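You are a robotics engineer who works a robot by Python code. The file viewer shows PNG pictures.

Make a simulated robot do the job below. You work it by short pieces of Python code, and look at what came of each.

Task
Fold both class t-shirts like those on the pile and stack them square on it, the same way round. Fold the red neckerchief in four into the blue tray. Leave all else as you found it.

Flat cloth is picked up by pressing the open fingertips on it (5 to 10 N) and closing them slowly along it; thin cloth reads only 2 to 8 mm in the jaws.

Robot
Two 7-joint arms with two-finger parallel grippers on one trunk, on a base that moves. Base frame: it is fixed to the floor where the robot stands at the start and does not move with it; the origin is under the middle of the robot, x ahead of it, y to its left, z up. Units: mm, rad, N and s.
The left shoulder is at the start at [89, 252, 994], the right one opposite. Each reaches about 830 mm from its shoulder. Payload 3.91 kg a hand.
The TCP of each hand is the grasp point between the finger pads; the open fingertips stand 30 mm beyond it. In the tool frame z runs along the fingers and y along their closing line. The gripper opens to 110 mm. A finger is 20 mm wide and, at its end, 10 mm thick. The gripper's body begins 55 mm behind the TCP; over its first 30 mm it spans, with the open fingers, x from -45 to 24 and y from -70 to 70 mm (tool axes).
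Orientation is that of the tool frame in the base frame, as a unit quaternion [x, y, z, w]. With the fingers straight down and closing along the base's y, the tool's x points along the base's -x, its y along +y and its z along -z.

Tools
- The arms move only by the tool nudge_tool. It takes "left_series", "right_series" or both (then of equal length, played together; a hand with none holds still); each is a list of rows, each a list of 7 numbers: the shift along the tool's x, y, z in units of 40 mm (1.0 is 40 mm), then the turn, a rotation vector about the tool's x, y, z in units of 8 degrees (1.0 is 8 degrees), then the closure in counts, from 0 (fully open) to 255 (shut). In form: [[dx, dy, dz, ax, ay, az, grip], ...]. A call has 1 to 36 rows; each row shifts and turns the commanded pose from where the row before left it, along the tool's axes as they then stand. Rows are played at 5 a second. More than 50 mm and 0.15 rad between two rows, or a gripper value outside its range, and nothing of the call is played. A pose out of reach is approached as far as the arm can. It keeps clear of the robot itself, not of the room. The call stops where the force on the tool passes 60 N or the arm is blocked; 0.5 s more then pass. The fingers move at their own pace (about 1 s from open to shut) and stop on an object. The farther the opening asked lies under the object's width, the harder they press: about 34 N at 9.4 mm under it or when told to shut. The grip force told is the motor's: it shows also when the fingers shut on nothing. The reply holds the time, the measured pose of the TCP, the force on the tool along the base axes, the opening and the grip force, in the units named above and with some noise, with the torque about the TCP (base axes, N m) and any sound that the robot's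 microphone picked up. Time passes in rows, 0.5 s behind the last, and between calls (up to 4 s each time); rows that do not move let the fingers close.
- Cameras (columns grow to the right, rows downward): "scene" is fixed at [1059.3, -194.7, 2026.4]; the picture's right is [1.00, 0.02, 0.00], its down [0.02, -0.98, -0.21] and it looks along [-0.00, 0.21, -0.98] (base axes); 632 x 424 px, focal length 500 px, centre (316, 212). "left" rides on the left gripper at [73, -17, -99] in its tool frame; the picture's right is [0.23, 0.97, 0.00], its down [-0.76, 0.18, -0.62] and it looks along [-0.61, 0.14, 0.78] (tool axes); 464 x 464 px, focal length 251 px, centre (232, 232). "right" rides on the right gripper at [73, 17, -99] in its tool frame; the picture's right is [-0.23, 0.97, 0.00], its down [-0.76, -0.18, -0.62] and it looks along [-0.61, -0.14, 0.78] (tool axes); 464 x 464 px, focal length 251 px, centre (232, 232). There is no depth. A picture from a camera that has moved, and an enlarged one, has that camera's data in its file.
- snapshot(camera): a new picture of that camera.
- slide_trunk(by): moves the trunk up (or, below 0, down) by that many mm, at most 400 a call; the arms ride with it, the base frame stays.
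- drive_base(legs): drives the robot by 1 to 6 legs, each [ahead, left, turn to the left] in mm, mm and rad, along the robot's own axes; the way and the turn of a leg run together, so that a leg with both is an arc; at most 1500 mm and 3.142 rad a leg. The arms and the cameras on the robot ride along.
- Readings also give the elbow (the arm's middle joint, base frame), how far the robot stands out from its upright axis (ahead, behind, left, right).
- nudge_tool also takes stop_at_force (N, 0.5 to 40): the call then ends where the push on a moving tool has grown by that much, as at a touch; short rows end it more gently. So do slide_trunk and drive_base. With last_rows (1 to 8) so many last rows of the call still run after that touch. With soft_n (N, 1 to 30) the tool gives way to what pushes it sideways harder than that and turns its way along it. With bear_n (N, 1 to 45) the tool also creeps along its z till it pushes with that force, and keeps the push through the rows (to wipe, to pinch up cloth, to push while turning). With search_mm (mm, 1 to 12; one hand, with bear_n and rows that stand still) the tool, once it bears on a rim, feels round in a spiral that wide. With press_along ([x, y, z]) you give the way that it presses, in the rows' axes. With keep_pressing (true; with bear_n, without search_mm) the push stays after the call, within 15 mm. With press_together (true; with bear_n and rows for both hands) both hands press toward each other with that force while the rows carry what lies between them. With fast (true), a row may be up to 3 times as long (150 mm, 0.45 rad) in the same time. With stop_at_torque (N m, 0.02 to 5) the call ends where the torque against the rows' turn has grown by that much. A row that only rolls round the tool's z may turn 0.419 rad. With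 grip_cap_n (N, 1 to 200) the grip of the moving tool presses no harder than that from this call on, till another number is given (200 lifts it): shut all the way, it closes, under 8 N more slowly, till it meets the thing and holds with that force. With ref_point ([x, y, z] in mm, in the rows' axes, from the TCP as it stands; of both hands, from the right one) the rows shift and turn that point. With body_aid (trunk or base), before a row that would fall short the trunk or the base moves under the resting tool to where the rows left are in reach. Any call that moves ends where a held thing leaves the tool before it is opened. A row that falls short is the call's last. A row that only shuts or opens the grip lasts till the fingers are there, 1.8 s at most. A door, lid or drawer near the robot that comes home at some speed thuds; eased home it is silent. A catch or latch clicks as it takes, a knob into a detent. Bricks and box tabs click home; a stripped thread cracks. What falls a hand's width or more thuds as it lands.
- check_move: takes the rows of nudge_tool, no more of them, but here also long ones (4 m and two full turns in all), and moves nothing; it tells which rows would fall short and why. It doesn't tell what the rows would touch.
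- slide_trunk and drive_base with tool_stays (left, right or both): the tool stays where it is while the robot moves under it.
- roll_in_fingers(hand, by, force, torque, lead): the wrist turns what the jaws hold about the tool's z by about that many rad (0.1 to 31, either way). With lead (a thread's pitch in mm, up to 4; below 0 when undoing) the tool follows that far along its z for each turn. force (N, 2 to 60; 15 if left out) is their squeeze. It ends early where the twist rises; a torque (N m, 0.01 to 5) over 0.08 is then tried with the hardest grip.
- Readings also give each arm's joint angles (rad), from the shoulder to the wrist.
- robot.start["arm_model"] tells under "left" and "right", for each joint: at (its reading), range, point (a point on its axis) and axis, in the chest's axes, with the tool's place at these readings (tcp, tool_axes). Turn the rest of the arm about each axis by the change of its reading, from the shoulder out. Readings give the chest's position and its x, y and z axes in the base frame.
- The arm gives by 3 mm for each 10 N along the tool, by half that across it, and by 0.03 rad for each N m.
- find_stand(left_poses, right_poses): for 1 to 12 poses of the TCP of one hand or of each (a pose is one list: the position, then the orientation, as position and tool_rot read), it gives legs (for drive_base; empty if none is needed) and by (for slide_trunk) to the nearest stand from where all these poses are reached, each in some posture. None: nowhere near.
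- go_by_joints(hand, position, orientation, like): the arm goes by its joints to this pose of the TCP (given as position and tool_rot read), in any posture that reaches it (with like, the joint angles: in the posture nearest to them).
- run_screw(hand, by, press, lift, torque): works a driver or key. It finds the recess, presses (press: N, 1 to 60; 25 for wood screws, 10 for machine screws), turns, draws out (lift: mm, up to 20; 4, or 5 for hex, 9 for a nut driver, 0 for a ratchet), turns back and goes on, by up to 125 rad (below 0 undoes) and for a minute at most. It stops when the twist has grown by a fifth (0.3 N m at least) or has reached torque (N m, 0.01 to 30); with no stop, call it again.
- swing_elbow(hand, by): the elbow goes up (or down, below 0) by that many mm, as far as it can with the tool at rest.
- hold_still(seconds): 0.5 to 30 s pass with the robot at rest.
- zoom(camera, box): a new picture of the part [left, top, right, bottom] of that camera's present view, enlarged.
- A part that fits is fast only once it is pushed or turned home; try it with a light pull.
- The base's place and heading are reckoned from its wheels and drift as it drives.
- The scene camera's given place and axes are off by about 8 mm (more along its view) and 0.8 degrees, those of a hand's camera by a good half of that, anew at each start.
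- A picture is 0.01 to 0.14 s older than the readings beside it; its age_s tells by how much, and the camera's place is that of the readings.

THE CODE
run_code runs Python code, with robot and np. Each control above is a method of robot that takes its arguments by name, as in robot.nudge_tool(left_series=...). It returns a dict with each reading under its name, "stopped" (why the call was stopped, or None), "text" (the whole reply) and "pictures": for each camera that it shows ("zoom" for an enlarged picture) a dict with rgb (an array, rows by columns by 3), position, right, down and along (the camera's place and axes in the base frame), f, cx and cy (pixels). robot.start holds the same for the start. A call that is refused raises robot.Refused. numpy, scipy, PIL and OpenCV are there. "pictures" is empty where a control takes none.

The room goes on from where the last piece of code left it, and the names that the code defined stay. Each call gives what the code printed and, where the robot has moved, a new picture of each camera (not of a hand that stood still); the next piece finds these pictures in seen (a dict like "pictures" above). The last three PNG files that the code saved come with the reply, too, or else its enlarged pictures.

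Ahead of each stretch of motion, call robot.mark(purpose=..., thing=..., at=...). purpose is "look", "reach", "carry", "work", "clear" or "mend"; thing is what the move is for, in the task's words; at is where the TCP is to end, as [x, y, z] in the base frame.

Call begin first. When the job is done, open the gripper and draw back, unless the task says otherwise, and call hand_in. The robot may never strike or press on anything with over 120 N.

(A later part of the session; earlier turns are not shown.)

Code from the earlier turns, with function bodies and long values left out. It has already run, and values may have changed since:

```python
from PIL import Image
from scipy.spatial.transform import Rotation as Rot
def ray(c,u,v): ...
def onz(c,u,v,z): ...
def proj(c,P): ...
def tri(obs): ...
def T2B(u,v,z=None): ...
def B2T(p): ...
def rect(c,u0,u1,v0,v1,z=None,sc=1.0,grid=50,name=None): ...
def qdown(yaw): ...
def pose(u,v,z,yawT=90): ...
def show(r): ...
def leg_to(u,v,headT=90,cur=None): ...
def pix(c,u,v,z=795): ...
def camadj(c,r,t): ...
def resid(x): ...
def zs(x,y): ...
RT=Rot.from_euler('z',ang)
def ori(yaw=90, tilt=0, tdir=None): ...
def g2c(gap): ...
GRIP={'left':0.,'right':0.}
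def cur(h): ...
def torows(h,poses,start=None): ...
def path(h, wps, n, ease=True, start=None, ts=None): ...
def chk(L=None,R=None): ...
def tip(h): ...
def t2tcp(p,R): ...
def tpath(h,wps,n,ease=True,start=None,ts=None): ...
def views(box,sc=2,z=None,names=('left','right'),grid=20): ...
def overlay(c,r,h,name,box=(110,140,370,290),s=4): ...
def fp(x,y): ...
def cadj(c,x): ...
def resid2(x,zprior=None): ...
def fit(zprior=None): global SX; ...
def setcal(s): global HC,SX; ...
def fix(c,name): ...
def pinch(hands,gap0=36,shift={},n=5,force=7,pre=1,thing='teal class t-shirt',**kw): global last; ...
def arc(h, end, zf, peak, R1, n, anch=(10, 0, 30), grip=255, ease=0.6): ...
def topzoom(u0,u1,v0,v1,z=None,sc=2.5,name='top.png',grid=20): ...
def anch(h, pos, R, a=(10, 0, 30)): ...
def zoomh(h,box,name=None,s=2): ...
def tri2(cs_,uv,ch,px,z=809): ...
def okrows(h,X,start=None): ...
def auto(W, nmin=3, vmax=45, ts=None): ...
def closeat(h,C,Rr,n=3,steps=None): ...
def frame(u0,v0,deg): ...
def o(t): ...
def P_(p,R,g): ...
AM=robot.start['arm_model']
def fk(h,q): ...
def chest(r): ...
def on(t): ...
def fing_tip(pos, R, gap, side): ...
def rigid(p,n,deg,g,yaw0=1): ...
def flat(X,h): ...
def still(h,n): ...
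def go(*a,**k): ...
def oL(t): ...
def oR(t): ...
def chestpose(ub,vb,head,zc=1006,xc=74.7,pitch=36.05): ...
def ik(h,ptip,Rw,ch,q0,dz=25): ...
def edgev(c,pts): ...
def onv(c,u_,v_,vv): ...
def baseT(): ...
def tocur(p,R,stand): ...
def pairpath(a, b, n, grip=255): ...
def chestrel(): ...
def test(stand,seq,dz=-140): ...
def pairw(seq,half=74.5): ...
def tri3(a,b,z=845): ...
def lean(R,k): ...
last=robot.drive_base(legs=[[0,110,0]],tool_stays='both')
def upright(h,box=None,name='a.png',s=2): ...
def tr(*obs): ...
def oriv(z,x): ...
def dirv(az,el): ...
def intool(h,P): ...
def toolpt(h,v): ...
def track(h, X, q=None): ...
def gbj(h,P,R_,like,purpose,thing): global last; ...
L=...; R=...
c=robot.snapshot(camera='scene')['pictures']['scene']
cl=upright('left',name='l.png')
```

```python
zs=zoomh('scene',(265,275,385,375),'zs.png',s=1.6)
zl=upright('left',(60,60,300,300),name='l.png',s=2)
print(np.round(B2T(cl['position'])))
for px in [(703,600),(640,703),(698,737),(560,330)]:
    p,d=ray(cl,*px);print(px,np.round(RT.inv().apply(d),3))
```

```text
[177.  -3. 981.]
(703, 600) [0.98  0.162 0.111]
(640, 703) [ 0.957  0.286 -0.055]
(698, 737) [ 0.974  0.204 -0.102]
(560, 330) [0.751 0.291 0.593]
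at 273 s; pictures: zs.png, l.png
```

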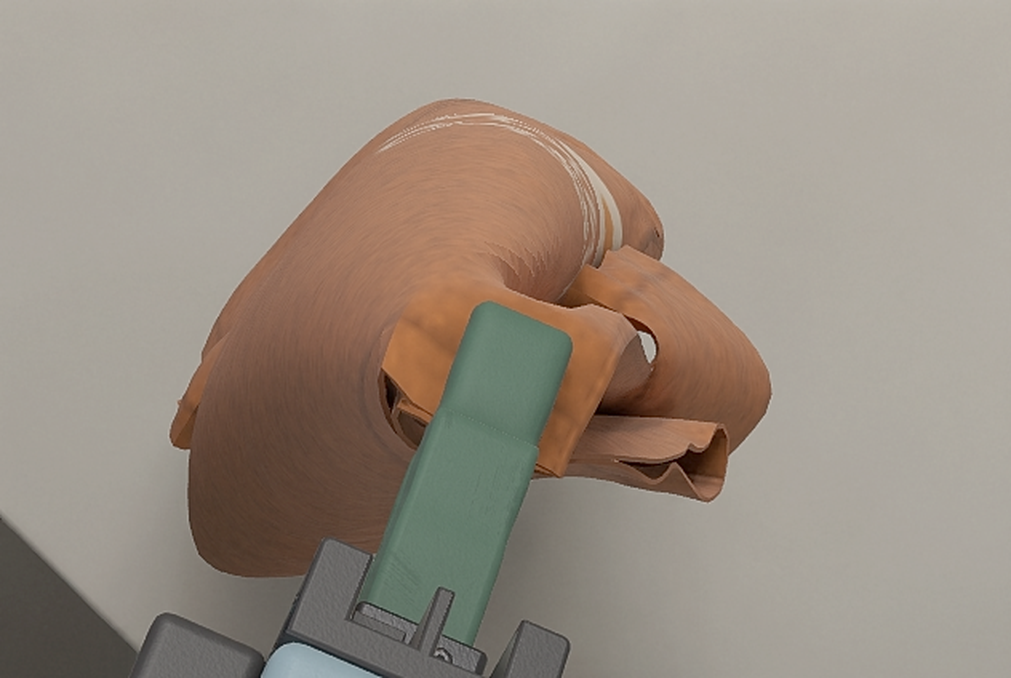

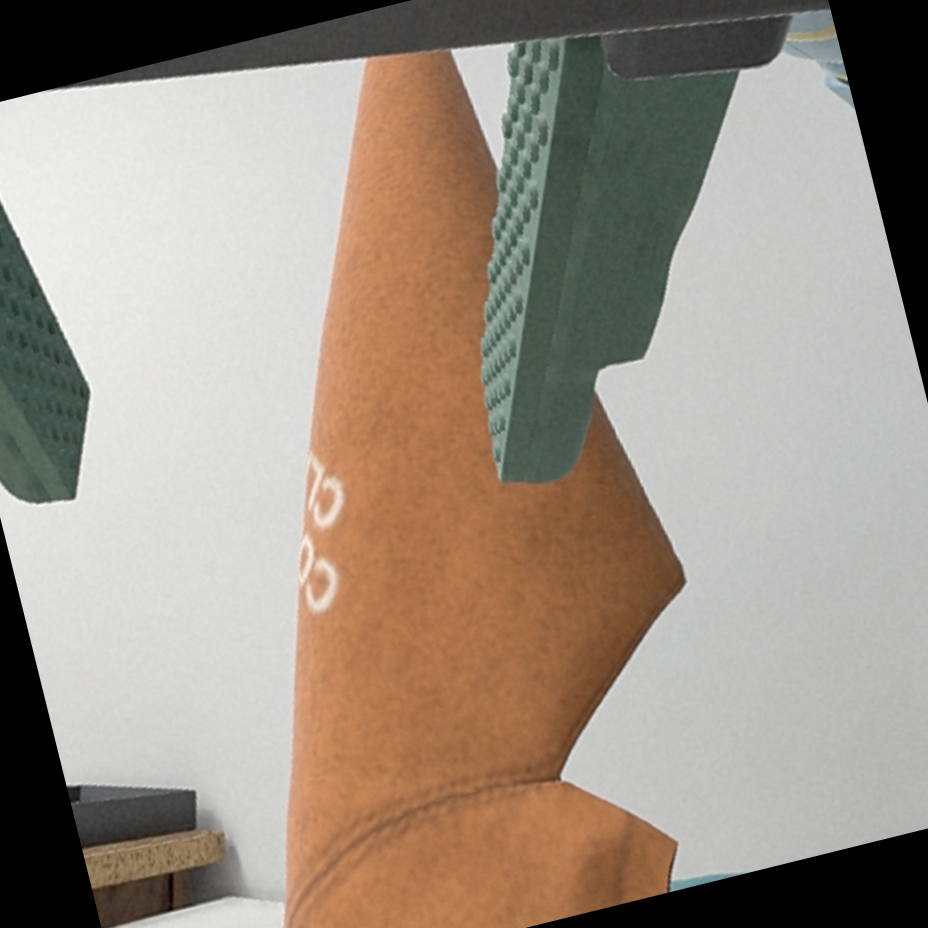

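```python
print(np.round(B2T(onz(zs,720,460,1012))),np.round(B2T(onz(zs,570,460,1012))),np.round(B2T(onz(zs,770,390,1000))))
print(AM['right']['range'])
def oRr(az,el,roll): return oriv(dirv(az,el),dirv(az-95,0))*Rot.from_euler('z',roll,degrees=True)
def oLg(az,el,roll=0): return oriv(dirv(az,el),[0,0,-1])*Rot.from_euler('z',roll,degrees=True)
for az,el,roll,p in [(85,-35,100,(540,270,1355)),(90,-38,110,(540,270,1355))]:
    L,R=auto({'right':[(p,oRr(az,el,roll),255)],'left':[((380,130,1020),oLg(52,-12),g2c(60))]},nmin=20)
    print(len(L),chk(L,R)['text'][:600]);print(track('right',R)[::4]);print(track('left',L)[::4])
```

```text
[ 664.  176. 1012.] [ 632.  147. 1012.] [ 662.  201. 1000.]
[[-1.15192, 2.96706], [-0.40143, 2.56563], [-2.56563, 2.56563], [0.03491, 2.51327], [-2.86234, 2.86234], [-2.00713, 2.00713], [-3.00197, 3.00197]]
20 every row is in reach
[[ 2.62  0.8  -1.48  1.91  1.44 -1.23 -0.59]
 [ 2.6   0.73 -1.49  1.88  1.33 -1.25 -0.18]
 [ 2.58  0.62 -1.49  1.79  1.22 -1.33  0.33]
 [ 2.56  0.48 -1.48  1.63  1.16 -1.43  0.8 ]
 [ 2.54  0.36 -1.46  1.43  1.16 -1.51  1.14]]
[[ 2.45  1.2  -2.48  2.25  0.91  0.22  0.45]
 [ 1.83  1.27 -1.77  2.29  1.01 -0.03  0.29]
 [ 1.3   1.17 -1.2   2.32  0.57 -0.28  0.67]
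 [ 1.17  1.03 -1.07  2.34  0.33 -0.5   0.85]
 [ 1.16  0.92 -1.06  2.34  0.17 -0.67  0.95]]
20 every row is in reach
[[ 2.62  0.8  -1.47  1.91  1.45 -1.23 -0.59]
 [ 2.61  0.73 -1.49  1.87  1.35 -1.25 -0.17]
 [ 2.59  0.62 -1.49  1.77  1.27 -1.32  0.35]
 [ 2.56  0.49 -1.47  1.6   1.23 -1.41  0.84]
 [ 2.54  0.37 -1.45  1.4   1.24 -1.48  1.2 ]]
[[ 2.45  1.2  -2.48  2.25  0.91  0.22  0.45]
 [ 1.83  1.27 -1.77  2.29  1.01 -0.03  0.29]
 [ 1.3   1.17 -1.2   2.32  0.57 -0.28  0.67]
 [ 1.17  1.03 -1.07  2.34  0.33 -0.5   0.85]
 [ 1.16  0.92 -1.06  2.34  0.17 -0.67  0.95]]
at 273 s; pictures: scene
```

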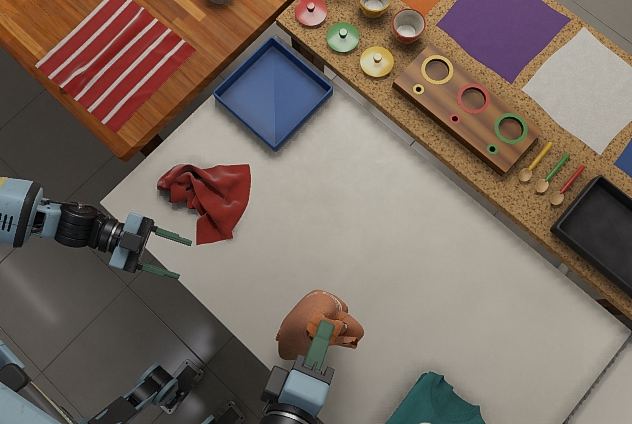

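```python
L,R=auto({'right':[((540,280,1358),oRr(85,-36,120),255)],'left':[((415,125,1022),oLg(60,-8),g2c(60))]},nmin=22)
print(len(L),track('right',R)[-1],track('left',L)[-1])
go(L,R,'reach','orange class t-shirt')
cl=upright('left',name='l.png');zs=zoomh('scene',(270,220,390,320),'zs.png',s=1.5)
print(last['left_joint angles'],last['right_joint angles'])
```

```text
22 [ 2.5   0.26 -1.4   1.23  1.14 -1.55  1.59] [ 1.12  0.66 -1.13  2.34 -0.19 -1.    1.09]
stopped: None t 278.2 base [593.4, -496.6, 0.845] chest [618.7, -468.1, 1180.9]
  left T [ 400.3   99.4 1026.6] F [0.9, 1.9, -0.9] gap 59.6 grip 0.1 elbow [  53. -171.  914.]
  right T [ 538.   255.3 1375.6] F [-0.1, 0.0, -0.1] gap 2.7 grip 34.3 elbow [ 759.  -40. 1344.]
  >> ["left joints allow a turn about the tool's z of: [5.411, -1.92]", "right joints allow a turn about the tool's z of: [2.094, -4.538]"]
   left tip [ 415.2  125.1 1022.3] joints [0.867, 0.52, -0.852, 2.342, -0.093, -0.97, 0.761]
   right tip [ 540.   279.5 1358. ] joints [2.501, 0.255, -1.384, 1.232, 1.127, -1.567, 1.585]
[0.867, 0.52, -0.852, 2.342, -0.093, -0.97, 0.761] [2.501, 0.255, -1.384, 1.232, 1.127, -1.567, 1.585]
at 280 s; pictures: scene, right, left, l.png, zs.png
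```

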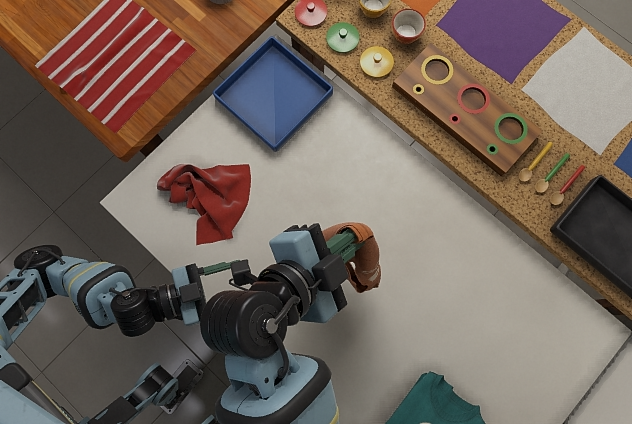

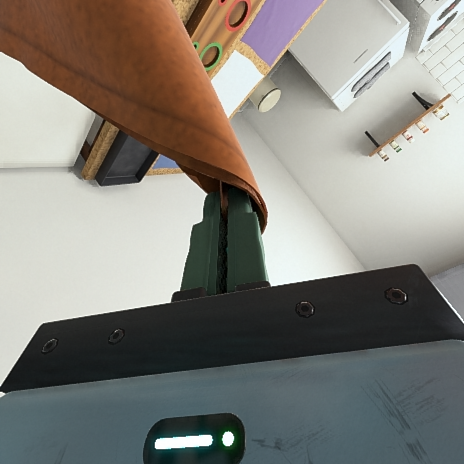

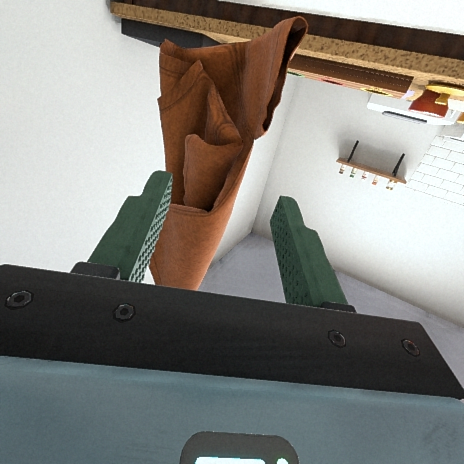

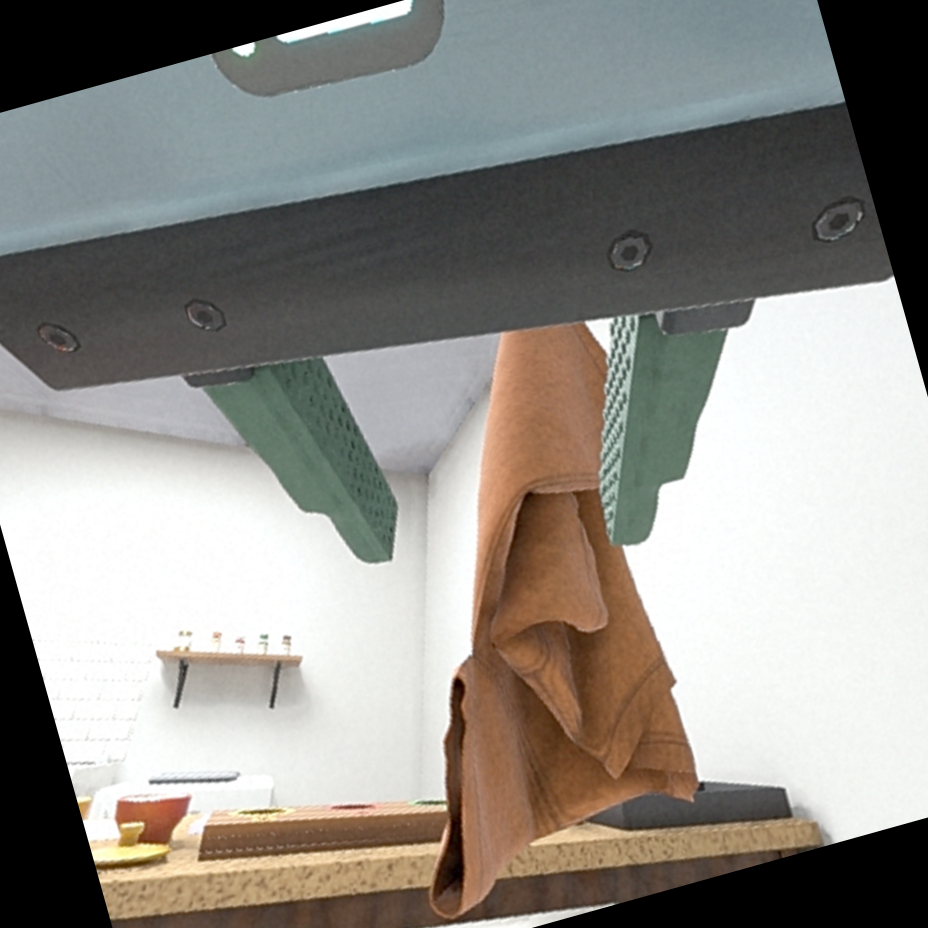

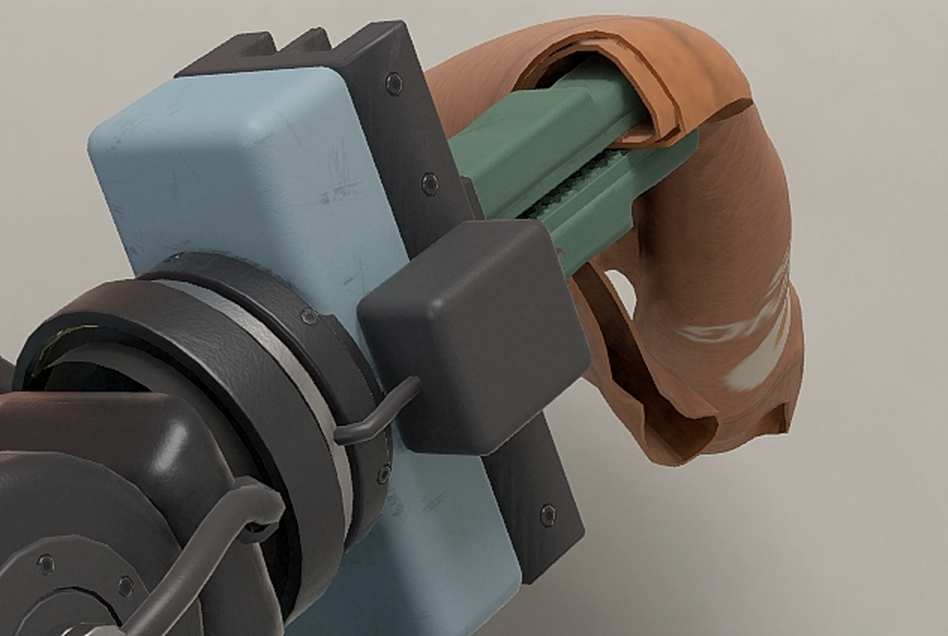

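```python
zl=upright('left',(110,100,300,290),name='l.png',s=2)
zr=upright('right',name='r.png',s=2)
print(np.round(B2T(onz(zs,680,455,1040))),np.round(B2T(onz(zs,580,300,1040))),np.round(B2T(zl['position'])))
```

```text
[ 606.  256. 1040.] [ 551.  271. 1040.] [359.  -0. 968.]
at 280 s; pictures: l.png, r.png
```

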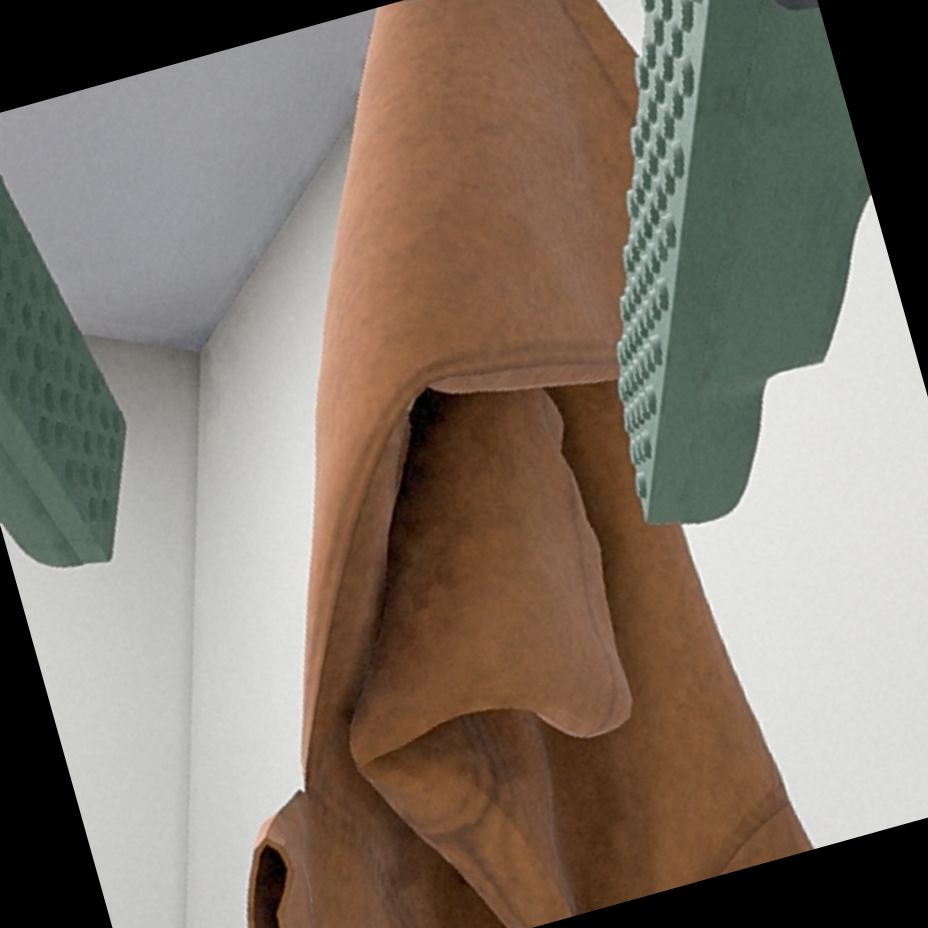

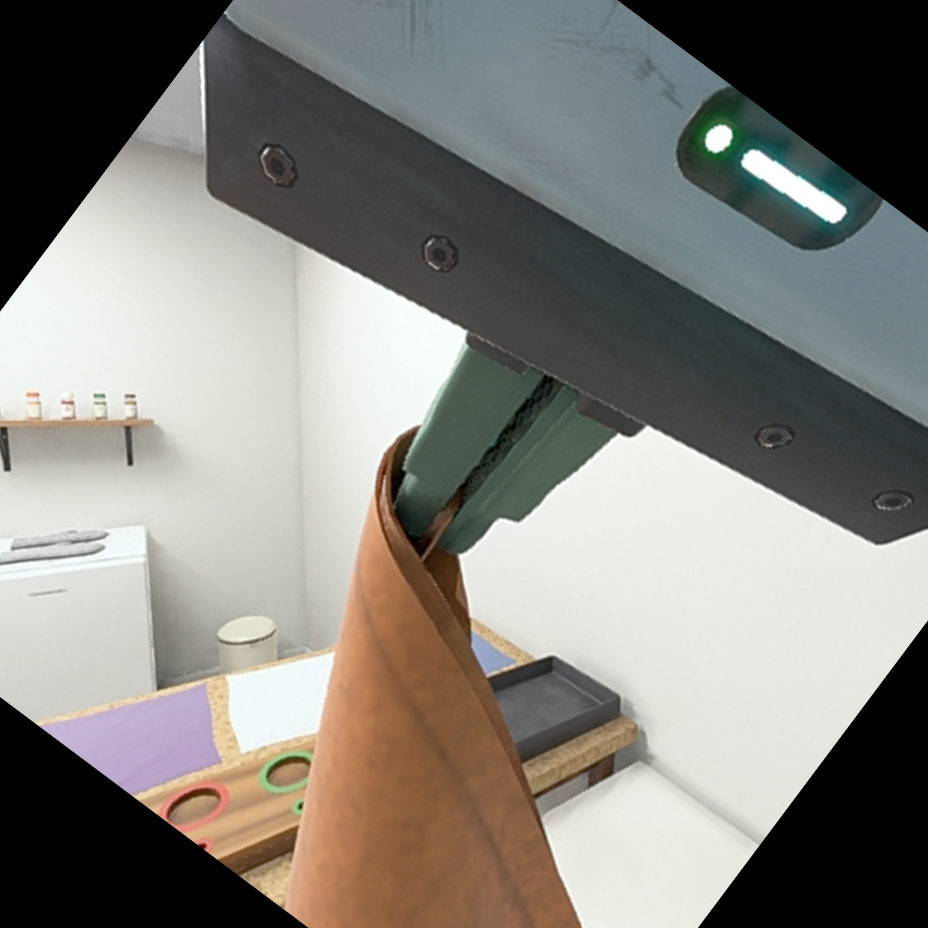

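```python
def coneaz(R,d=(-0.57,0,0.82)):
    Rt=RT.inv()*R;d=Rt.apply(np.array(d)/np.linalg.norm(d));ax=np.cross(d,[0,0,-1]);a=np.arccos(-d[2])
    n=Rot.from_rotvec(ax/np.linalg.norm(ax)*a).apply(Rt.apply([0,-1,0]));return np.degrees(np.arctan2(n[1],n[0])),np.degrees(a)
for d in [(-0.57,0,0.82),(0,0,1),(-0.8,0,0.6),(-0.95,0,0.3),(-0.57,0.4,0.82)]:
    print(d,[np.round(coneaz(oRr(*p),d)) for p in [(112,-32,0),(85,-36,120),(55,-36,120),(85,-60,120),(85,-36,170),(60,-55,150),(85,-36,60),(55,-50,90)]])
print(np.round(B2T(onz(zs,680,455,1050))))
for px in [(430,390),(617,380),(625,720),(355,760)]:
    p,d=ray(zl,*px);d=RT.inv().apply(d);p=B2T(p);print(px,[np.round(p+d*(v-p[1])/d[1]) for v in(240,260,280)])
```

```text
(-0.57, 0, 0.82) [array([129.,  66.]), array([-49.,  85.]), array([-79.,  85.]), array([-45.,  62.]), array([-106.,   65.]), array([-105.,   58.]), array([32., 86.]), array([-40.,  75.])]
(0, 0, 1) [array([109.,  58.]), array([-38.,  54.]), array([-68.,  54.]), array([-39.,  30.]), array([-88.,  54.]), array([-94.,  35.]), array([22., 54.]), array([-39.,  40.])]
(-0.8, 0, 0.6) [array([141.,  73.]), array([-58., 101.]), array([-88., 101.]), array([-49.,  79.]), array([-117.,   74.]), array([-111.,   73.]), array([ 39., 103.]), array([-41.,  93.])]
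(-0.95, 0, 0.3) [array([154.,  83.]), array([-71., 118.]), array([-101.,  118.]), array([-54.,  98.]), array([-130.,   85.]), array([-120.,   90.]), array([ 51., 121.]), array([-42., 112.])]
(-0.57, 0.4, 0.82) [array([134.,  46.]), array([-30.,  94.]), array([-60.,  94.]), array([-32.,  70.]), array([-99.,  84.]), array([-94.,  73.]), array([50., 78.]), array([-23.,  77.])]
[ 605.  255. 1050.]
(430, 390) [array([ 484.,  240., 1099.]), array([ 495.,  260., 1110.]), array([ 505.,  280., 1121.])]
(617, 380) [array([ 539.,  240., 1111.]), array([ 554.,  260., 1123.]), array([ 569.,  280., 1135.])]
(625, 720) [array([ 528.,  240., 1024.]), array([ 542.,  260., 1029.]), array([ 556.,  280., 1034.])]
(355, 760) [array([ 462.,  240., 1012.]), array([ 470.,  260., 1015.]), array([ 479.,  280., 1019.])]
at 280 s; pictures: none, as the robot has not moved
```

```python
B0=np.array([603,256,1110.]);A0=tip('right')[0]
for azr,pr,azl in [(48,(480,255,1335),105),(45,(500,250,1320),102),(50,(460,230,1320),108)]:
    r=Rot.from_euler('z',azr-85,degrees=True);B=np.array(pr)+r.apply(B0-A0)
    pre=B-85*dirv(azl,0)+[0,0,15]
    L,R=auto({'right':[(pr,oRr(azr,-36,120),255)],'left':[((470,100,1065),oLg(82,-5),g2c(60)),(pre,oLg(azl,0),g2c(60))]},nmin=14)
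    print(azr,np.round(B),len(L),chk(L,R)['text'][:500]);print(track('right',R)[-1],track('left',L)[-1])
```

```text
48 [ 516.  198. 1087.] 14 right hand would fall short: row 12, 13, 14 (row 12: the arm would meet the robot's body; short by 5.0 mm and 0.035 rad; no clear posture reaches the last pose from here; it does with the base 100.0 mm ahead and 0.0 to the left; it does with the tool turned by [0.14, 0.07, 0.209] rad about the base axes; with body_aid the robot looks for a place from which the rows are in reach)
[ 2.55 -0.31 -1.56  0.55  1.01 -1.87  1.9 ] [ 1.3  -0.26 -1.32  1.73 -0.85 -1.96  1.08]
45 [ 533.  192. 1072.] 14 every row is in reach
[ 2.52 -0.21 -1.56  0.73  1.02 -1.94  2.01] [ 1.27 -0.25 -1.35  1.73 -0.84 -1.93  1.11]
50 [ 498.  175. 1072.] 14 right hand would fall short: row 13, 14 (row 13: the arm would meet the robot's body; short by 6.0 mm and 0.035 rad; the last pose is in reach with the trunk moved by 50.0 mm; with body_aid the robot looks for a place from which the rows are in reach)
[ 2.54 -0.24 -1.53  0.79  1.04 -1.95  2.03] [ 1.26 -0.25 -1.36  1.77 -0.91 -2.04  1.07]
at 280 s; pictures: scene
```

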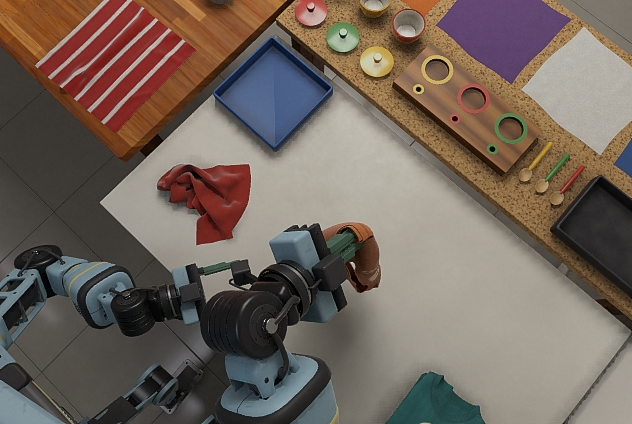

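```python
azr,pr,azl,ell=62,(510,265,1345),100,28
r=Rot.from_euler('z',azr-85,degrees=True);B=np.array(pr)+r.apply(B0-A0)
def oLn(az,el,n):
    z=dirv(az,el);n=np.array(n,float);y=n-z*(n@z);y/=np.linalg.norm(y);x=np.cross(y,z)
    return oriv(z,x if x[2]<0 else -x)
nf=dirv(-134,16);RL=oLn(azl,ell,nf);print(np.round((RT.inv()*RL).as_matrix().T,2))
pre=B-85*dirv(azl,ell)+[-5,0,0]
L,R=auto({'right':[(pr,oRr(azr,-36,120),255)],'left':[(pre,RL,g2c(64))]},nmin=14)
print(np.round(B),np.round(pre),len(L),chk(L,R)['text'][:500]);print(track('right',R)[-1],track('left',L)[-1])
b=baseT();cp,cR=chestpose(*b,**chestrel())
for q in track('left',L)[::4].tolist()+[track('left',L)[-1]]:
    P,t,_=fk('left',q);Pw=cp+P@cR.T;print(np.round(Pw[3]),np.round(Pw[5]))
print('cam',np.round(pre+RT.inv().apply(RL.apply([73,-17,-129]))))
```

```text
[[-0.61  0.29 -0.74]
 [-0.78 -0.4   0.48]
 [-0.15  0.87  0.47]]
[ 559.  219. 1097.] [ 567.  145. 1057.] 14 every row is in reach
[ 2.54 -0.02 -1.49  0.98  1.05 -1.79  1.86] [ 1.22 -0.2  -1.48  1.37 -1.27 -1.64  0.89]
[  63. -166.  911.] [ 319.  -66. 1051.]
[ 133. -141.  900.] [ 407.  -82. 1029.]
[ 215. -108.  918.] [512. -75. 993.]
[284. -89. 950.] [591. -52. 961.]
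[294. -87. 956.] [600. -46. 955.]
cam [556.  61. 934.]
at 280 s; pictures: scene
```

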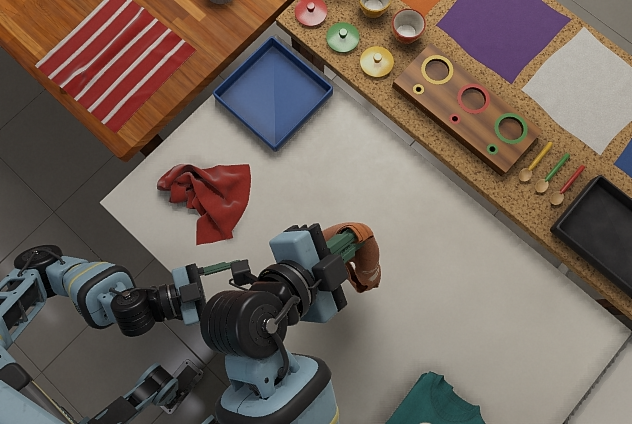

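```python
go(L,R,'reach','orange class t-shirt')
cl=upright('left',name='l.png');zs=zoomh('scene',(270,220,390,320),'zs.png',s=1.5)
```

```text
stopped: None t 283.2 base [593.4, -496.6, 0.845] chest [618.4, -468.1, 1181.4]
  left T [ 571.3  118.6 1043.7] F [1.6, 2.0, -1.6] gap 62.7 grip 0.0 elbow [ 308. -141.  916.]
  right T [ 498.3  243.5 1362.7] F [0.0, 0.2, 0.2] gap 2.7 grip 34.0 elbow [ 667.  -44. 1356.]
  >> ["left joints allow a turn about the tool's z of: [3.84, -2.094]", "right joints allow a turn about the tool's z of: [1.222, -4.887]"]
   left tip [ 566.6  144.6 1057.9] joints [0.984, -0.251, -1.227, 1.363, -1.566, -1.391, 0.853]
   right tip [ 509.8  265.  1345.3] joints [2.545, -0.017, -1.504, 0.981, 1.054, -1.791, 1.869]
at 284 s; pictures: scene, right, left, l.png, zs.png
```

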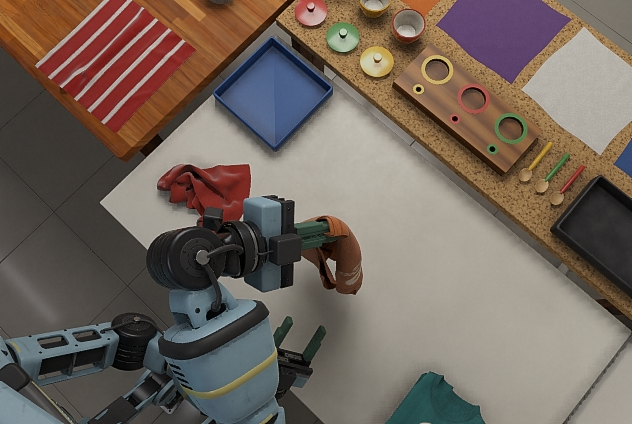

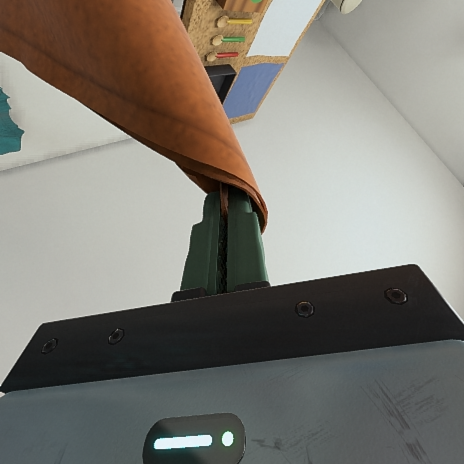

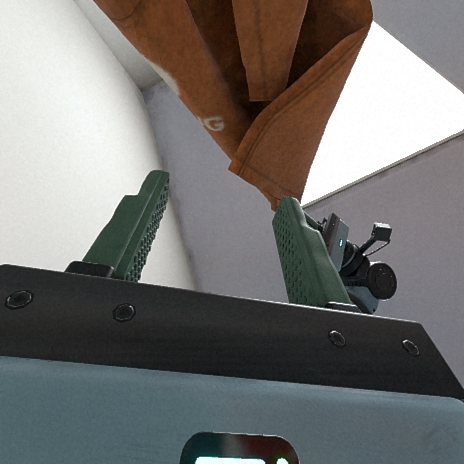

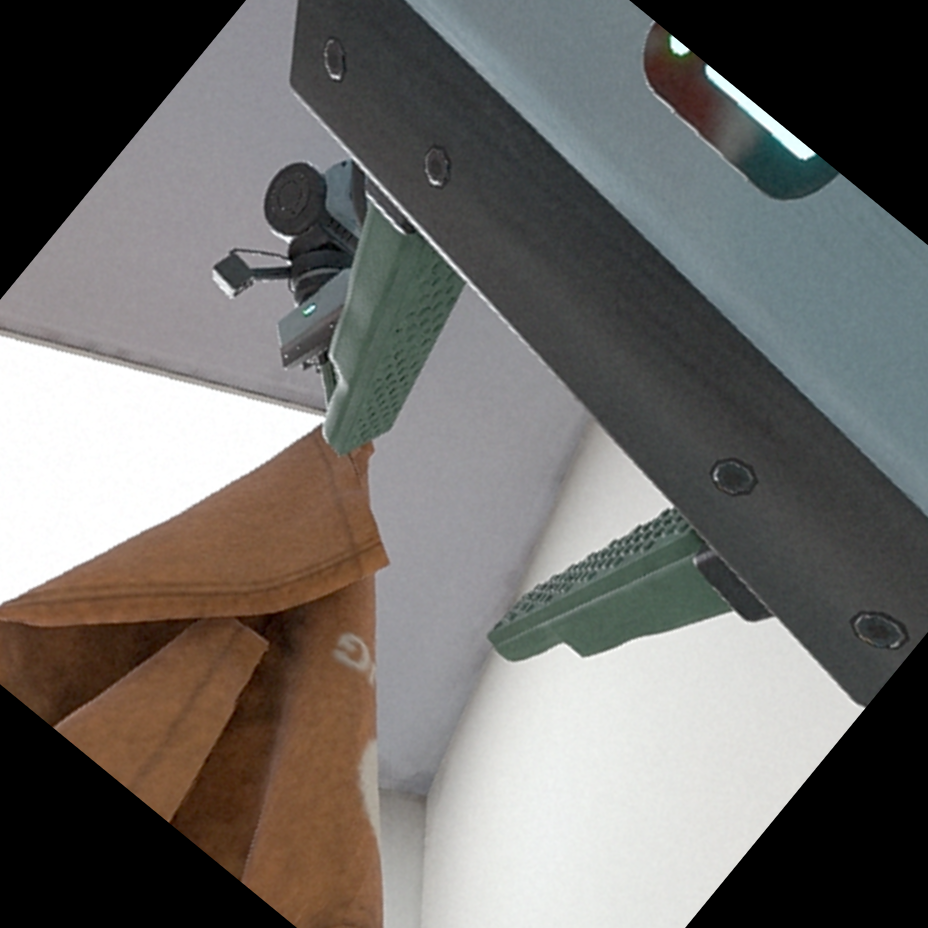

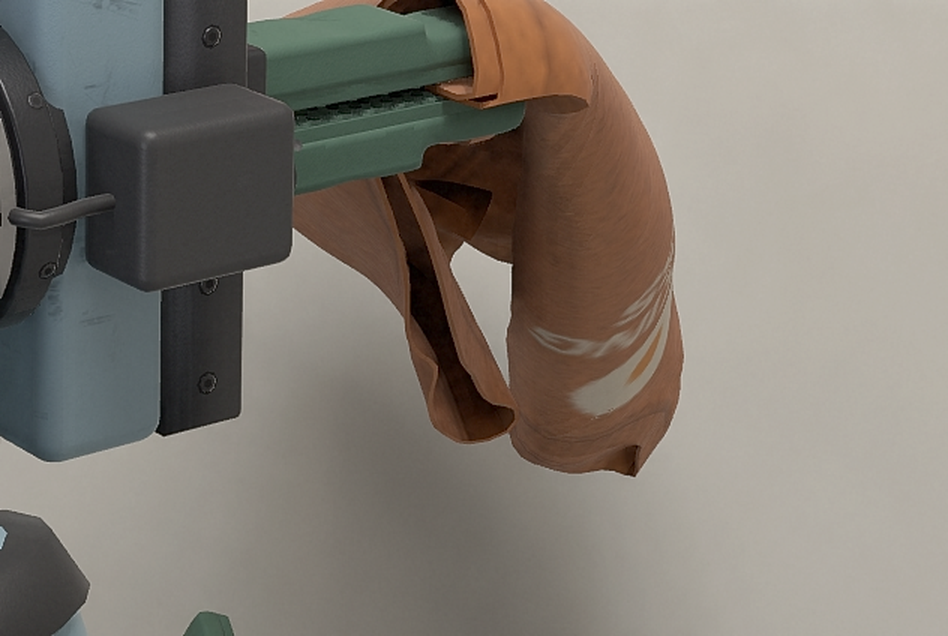

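```python
zl=upright('left',(190,40,380,230),name='l.png',s=2)
zs2=zoomh('scene',(265,240,375,350),'zs.png',s=2)
print(tr((cl,387,565),(zs,500,432)),tr((cl,378,540),(zs,445,435)))
for v in [(0,37,0),(0,-37,0)]: print(np.round(proj(zs2,T2B(*toolpt('left',v)))),np.round(proj(cl,T2B(*toolpt('left',v)))))
print(np.round(proj(zs,T2B(*tip('right')[0]))))
```

```text
(array([ 560.5,  218. , 1126.2]), [1.6, 1.6]) (array([ 551.5,  206.8, 1128.6]), [0.3, 0.3])
[417. 586.] [358. 433.]
[674. 657.] [519. 632.]
[494.  43.]
at 284 s; pictures: l.png, zs.png
```

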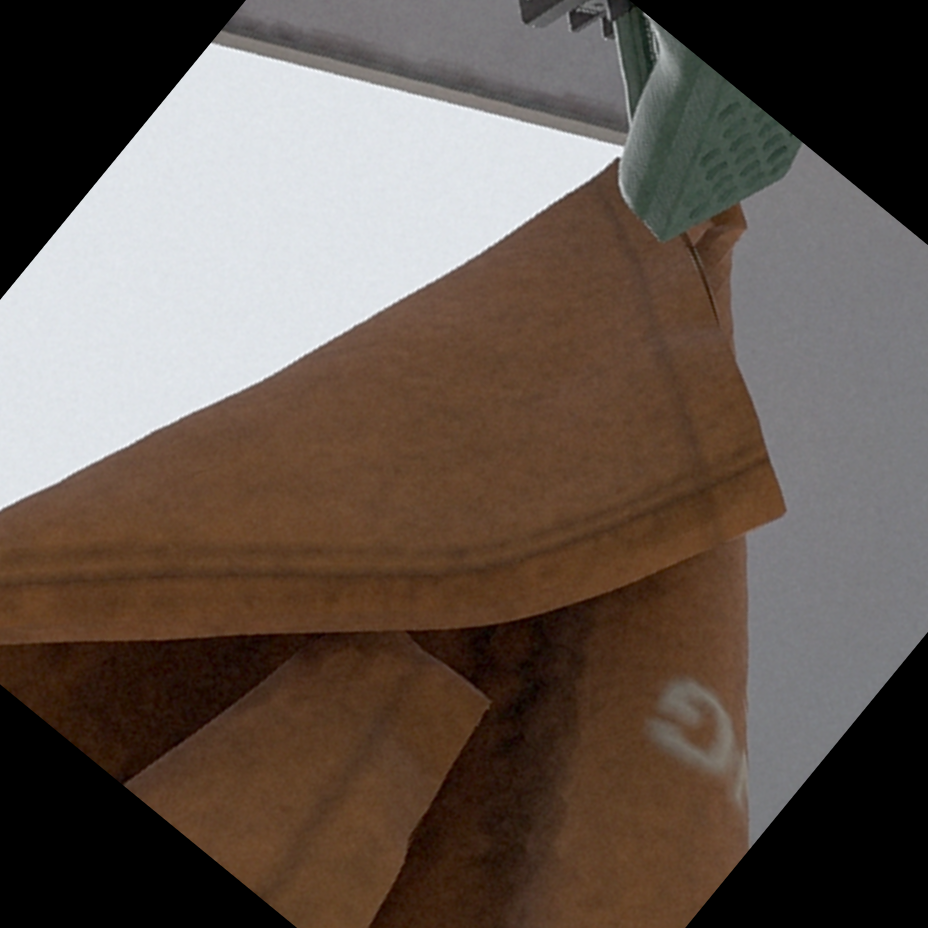

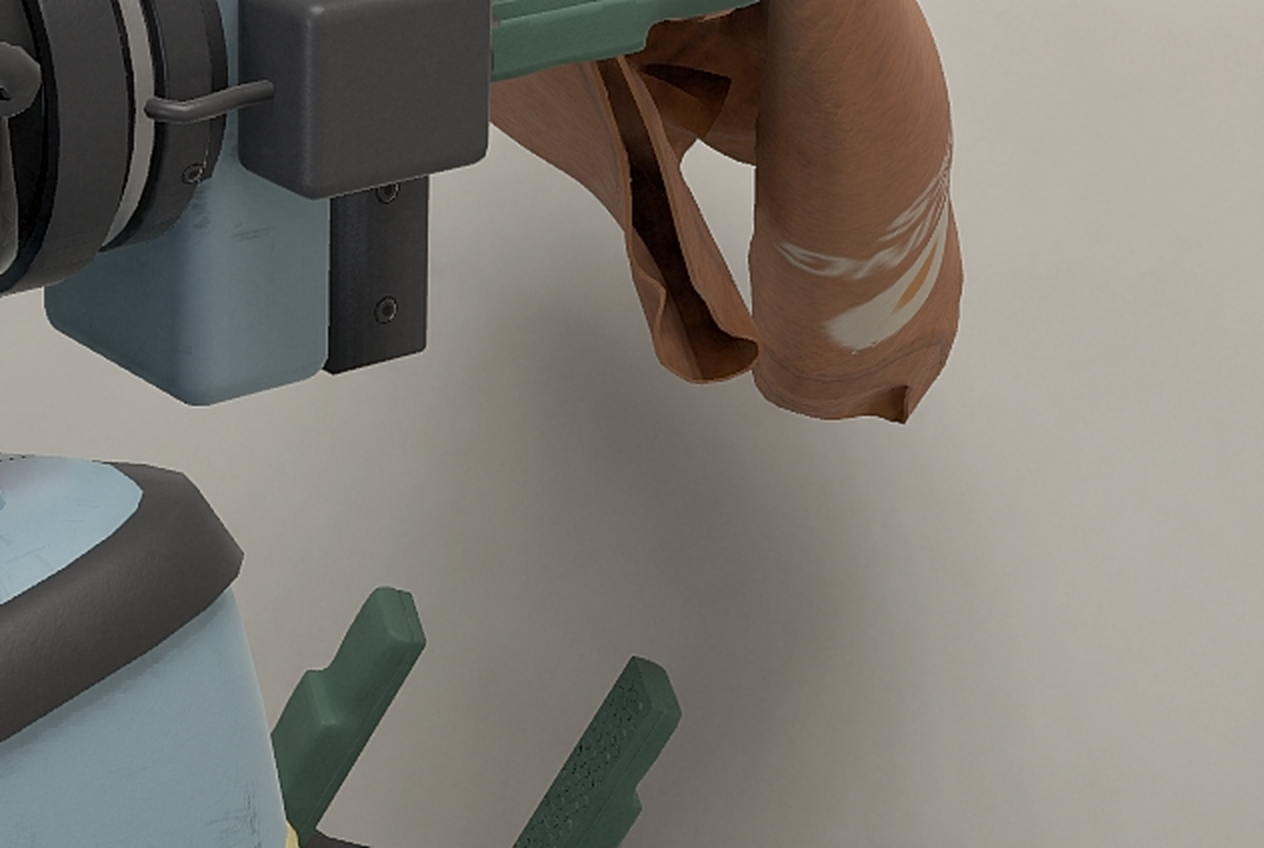

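```python
o=np.array([15,-24])
def sc_(x,y): return (zs2,x+o[0],y+o[1])
for a,b in [((785,510),(735,373)),((785,510),(755,355)),((765,455),(665,368))]:
    print(tr((zl,*a),sc_(*b)))
# the flap's outer silhouette in the scene picture against the seam in the left picture
def along(cam,px,cam2,line):
    p,d=ray(cam,*px);best=None
    for s in np.arange(100,450,0.5):
        X=p+d*s;q=proj(cam2,X)-o
        e=min(np.linalg.norm(q-(np.array(a)+(np.array(b)-a)*k)) for a,b in zip(line[:-1],line[1:]) for k in np.linspace(0,1,30))
        if best is None or e<best[0]: best=(e,B2T(X))
    return np.round(best[1]),round(best[0])
sil=[(690,380),(660,355),(628,230),(585,185),(492,120)]
for px in [(765,458),(620,520),(470,575),(250,568),(10,572)]: 
    P,e=along(zl,px,zs2,sil);print(px,P,e,intool('left',P))
for px in [(735,365),(700,260)]:
    P,e=along(zl,px,zs2,[(665,290),(630,200),(600,60)]);print('hem',px,P,e,intool('left',P))
```

```text
(array([ 560.7,  222.5, 1131.7]), [0.1, 0.1])
(array([ 561.3,  228.2, 1138.6]), [0.1, 0.1])
(array([ 551.1,  212.4, 1134.5]), [3.1, 3.1])
(765, 458) [ 554.  214. 1135.] 1 [-28.6  19.1  98.6]
(620, 520) [ 531.  224. 1120.] 1 [ -0.6  25.8 103.7]
(470, 575) [ 508.  233. 1108.] 1 [ 24.9  34.3 109.4]
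(250, 568) [ 475.  231. 1097.] 2 [ 52.5  55.5 107.5]
(10, 572) [ 452.  218. 1075.] 98 [78.8 68.1 89.3]
hem (735, 365) [ 543.  223. 1178.] 21 [-50.9  44.7 128.5]
hem (700, 260) [ 526.  226. 1227.] 1 [-75.8  80.3 157. ]
at 284 s; pictures: none, as the robot has not moved
```

```python
B=np.array([558,218,1131.]);s_=np.array([-0.83,0.37,-0.41]);h_=np.array([-0.25,0.15,0.957]);nf=-np.cross(s_,h_);nf/=np.linalg.norm(nf)
RL=oLn(128,6,nf);M=(RT.inv()*RL).as_matrix().T;print(np.round(M,2),np.round(nf,2),'mis',np.degrees(np.arcsin(nf@M[2])))
Tg=B+24*s_+18*h_;Tg=Tg-0.5*(M[1]@(Tg-B))*M[1];pre=Tg-42*M[2];print(np.round(Tg),np.round(pre),np.round(M@(B-Tg)))
L,_=auto({'left':[((590,168,1105),oLn(118,14,nf),g2c(56)),(pre,RL,g2c(54))]},nmin=9)
print(len(L),chk(L)['text'][:400],track('left',L)[-1]);print(chk(tpath('left',[(pre,RL,g2c(54)),(Tg,RL,g2c(54))],12))['text'][:300])
```

```text
[[-0.13  0.03 -0.99]
 [-0.78 -0.62  0.09]
 [-0.61  0.78  0.1 ]] [-0.42 -0.91  0.03] mis -26.743322871222908
[ 538.  233. 1138.] [ 564.  201. 1133.] [  4.  -6. -25.]
9 left hand would fall short: row 3, 4, 5, 6, 7, 8, 9 (row 3: the arm would meet the robot's body; short by 13.0 mm and 0.087 rad; no clear posture reaches the last pose from here; it does with the base 0.0 mm ahead and -200.0 to the left; it does with the tool turned by [-0.052, 0.052, -0.524] rad about the base axes; with body_aid the robot looks for a place from which the rows are in reach) [ 1.34 -0.72 -0.81  0.79 -1.39 -1.71  1.17]
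left hand would fall short: row 4, 5, 6, 7, 8, 9 (row 4: the arm would meet the robot's body; short by 12.0 mm and 0.07 rad; no clear posture reaches the last pose from here; it does with the base 0.0 mm ahead and -100.0 to the left; it does with the tool turned by [-0.052, 0.052, -0.524] rad about
at 284 s; pictures: scene
```

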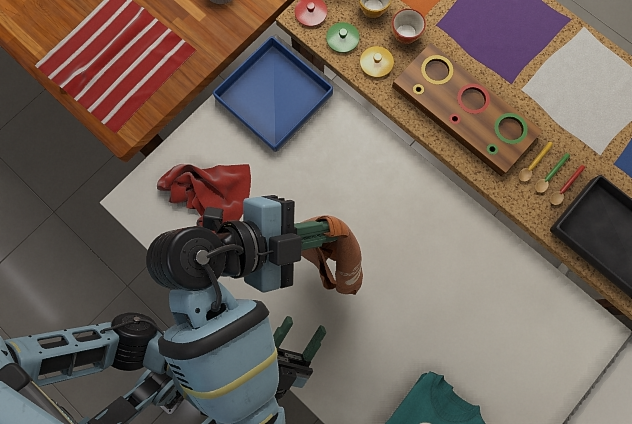

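```python
A1=tip('right')[0];res=[]
def plan(dazr,pr,azl,ell,back=42):
    r=Rot.from_euler('z',dazr,degrees=True);Bn=np.array(pr)+r.apply(B-A1);n=r.apply(nf)
    RL=oLn(azl,ell,n);M=(RT.inv()*RL).as_matrix().T
    Tg=Bn+r.apply(24*s_+18*h_);Tg=Tg-0.5*(M[1]@(Tg-Bn))*M[1]
    return Bn,RL,M,Tg,Tg-back*M[2],-np.degrees(np.arcsin(n@M[2]))
import time;t0=time.time()
for dazr,pr in [(0,(510,265,1345)),(0,(470,265,1345)),(0,(450,230,1345)),(-10,(490,265,1345)),(-15,(510,265,1335)),(-15,(500,250,1320)),(-20,(520,265,1330))]:
    Rr=oRr(62+dazr,-36,120);okr='every' in chk(None,tpath('right',[(pr,Rr,255)],4))['text'][:20]
    out=[]
    for azl,ell in [(100,12),(106,12),(112,12),(118,12),(124,12),(112,28),(120,28)]:
        Bn,RL,M,Tg,pre,mis=plan(dazr,pr,azl,ell)
        ok='every' in chk(tpath('left',[(pre,RL,g2c(54)),(Tg,RL,g2c(54))],8))['text'][:20]
        if ok: out.append((azl,ell,round(mis)))
    print(dazr,pr,okr,out)
print(time.time()-t0)
```

```text
0 (510, 265, 1345) True [(100, 12, 53), (106, 12, 47), (112, 12, 41), (112, 28, 36)]
0 (470, 265, 1345) True [(100, 12, 53), (106, 12, 47), (112, 12, 41), (118, 12, 36), (112, 28, 36), (120, 28, 30)]
0 (450, 230, 1345) True [(100, 12, 53), (106, 12, 47), (112, 12, 41), (118, 12, 36), (124, 12, 30), (112, 28, 36), (120, 28, 30)]
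-10 (490, 265, 1345) False [(100, 12, 43), (106, 12, 38), (112, 12, 32), (118, 12, 26), (112, 28, 28), (120, 28, 21)]
-15 (510, 265, 1335) False [(100, 12, 39), (106, 12, 33), (112, 12, 27), (112, 28, 24)]
-15 (500, 250, 1320) True [(100, 12, 39), (106, 12, 33), (112, 12, 27), (118, 12, 21), (112, 28, 24), (120, 28, 17)]
-20 (520, 265, 1330) False [(100, 12, 34), (106, 12, 28), (112, 12, 22), (112, 28, 19)]
4.773804426193237
at 284 s; pictures: scene
```

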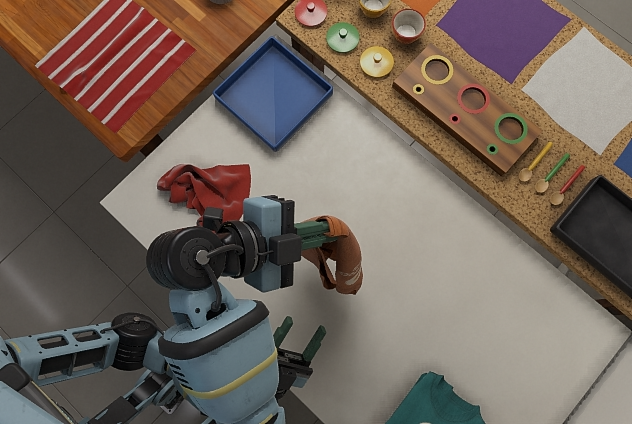

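```python
pr=(500,250,1320);Bn,RL,M,Tg,pre,mis=plan(-15,pr,116,10,back=50);print(np.round(Bn),np.round(Tg),np.round(pre),mis)
L,R=auto({'right':[(pr,oRr(47,-36,120),255)],'left':[((562,140,1080),oLn(108,19,dirv(-130,5)),g2c(58)),(pre,RL,g2c(56))]},nmin=10)
go(L,R,'reach','orange class t-shirt')
zl=zoomh('left',(130,60,360,290),'l.png',s=2);zs2=zoomh('scene',(250,225,360,335),'zs.png',s=1.6)
print(np.round(proj(zl,T2B(*Bn))),np.round(proj(zs2,T2B(*Bn))))
for v in [(0,33,0),(0,-33,0)]: print(np.round(proj(zs2,T2B(*toolpt('left',v)))),np.round(proj(zl,T2B(*toolpt('left',v)))))
```

```text
[ 534.  192. 1106.] [ 519.  212. 1113.] [ 540.  168. 1104.] 23.382702102886185
stopped: None t 288.7 base [593.4, -496.6, 0.845] chest [618.6, -468.1, 1180.5]
  left T [ 553.3  142.  1097.8] F [1.8, 2.3, -1.6] gap 56.7 grip 0.0 elbow [ 331.  -54. 1025.]
  right T [ 485.   232.2 1339. ] F [0.1, -0.2, 0.0] gap 2.7 grip 33.2 elbow [ 615.  -65. 1368.]
  >> ["left joints allow a turn about the tool's z of: [4.189, 0.0]", "right joints allow a turn about the tool's z of: [0.873, -0.349]"]
   left tip [ 540.2  168.5 1102.9] joints [1.454, -0.319, -1.401, 1.342, -0.834, -1.97, 1.178]
   right tip [ 501.3  250.1 1321.3] joints [2.648, -0.178, -1.824, 0.805, 1.337, -1.808, 2.049]
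[348. 464.] [556. 394.]
[409. 438.] [594. 595.]
[623. 497.] [143. 502.]
at 290 s; pictures: scene, right, left, l.png, zs.png
```

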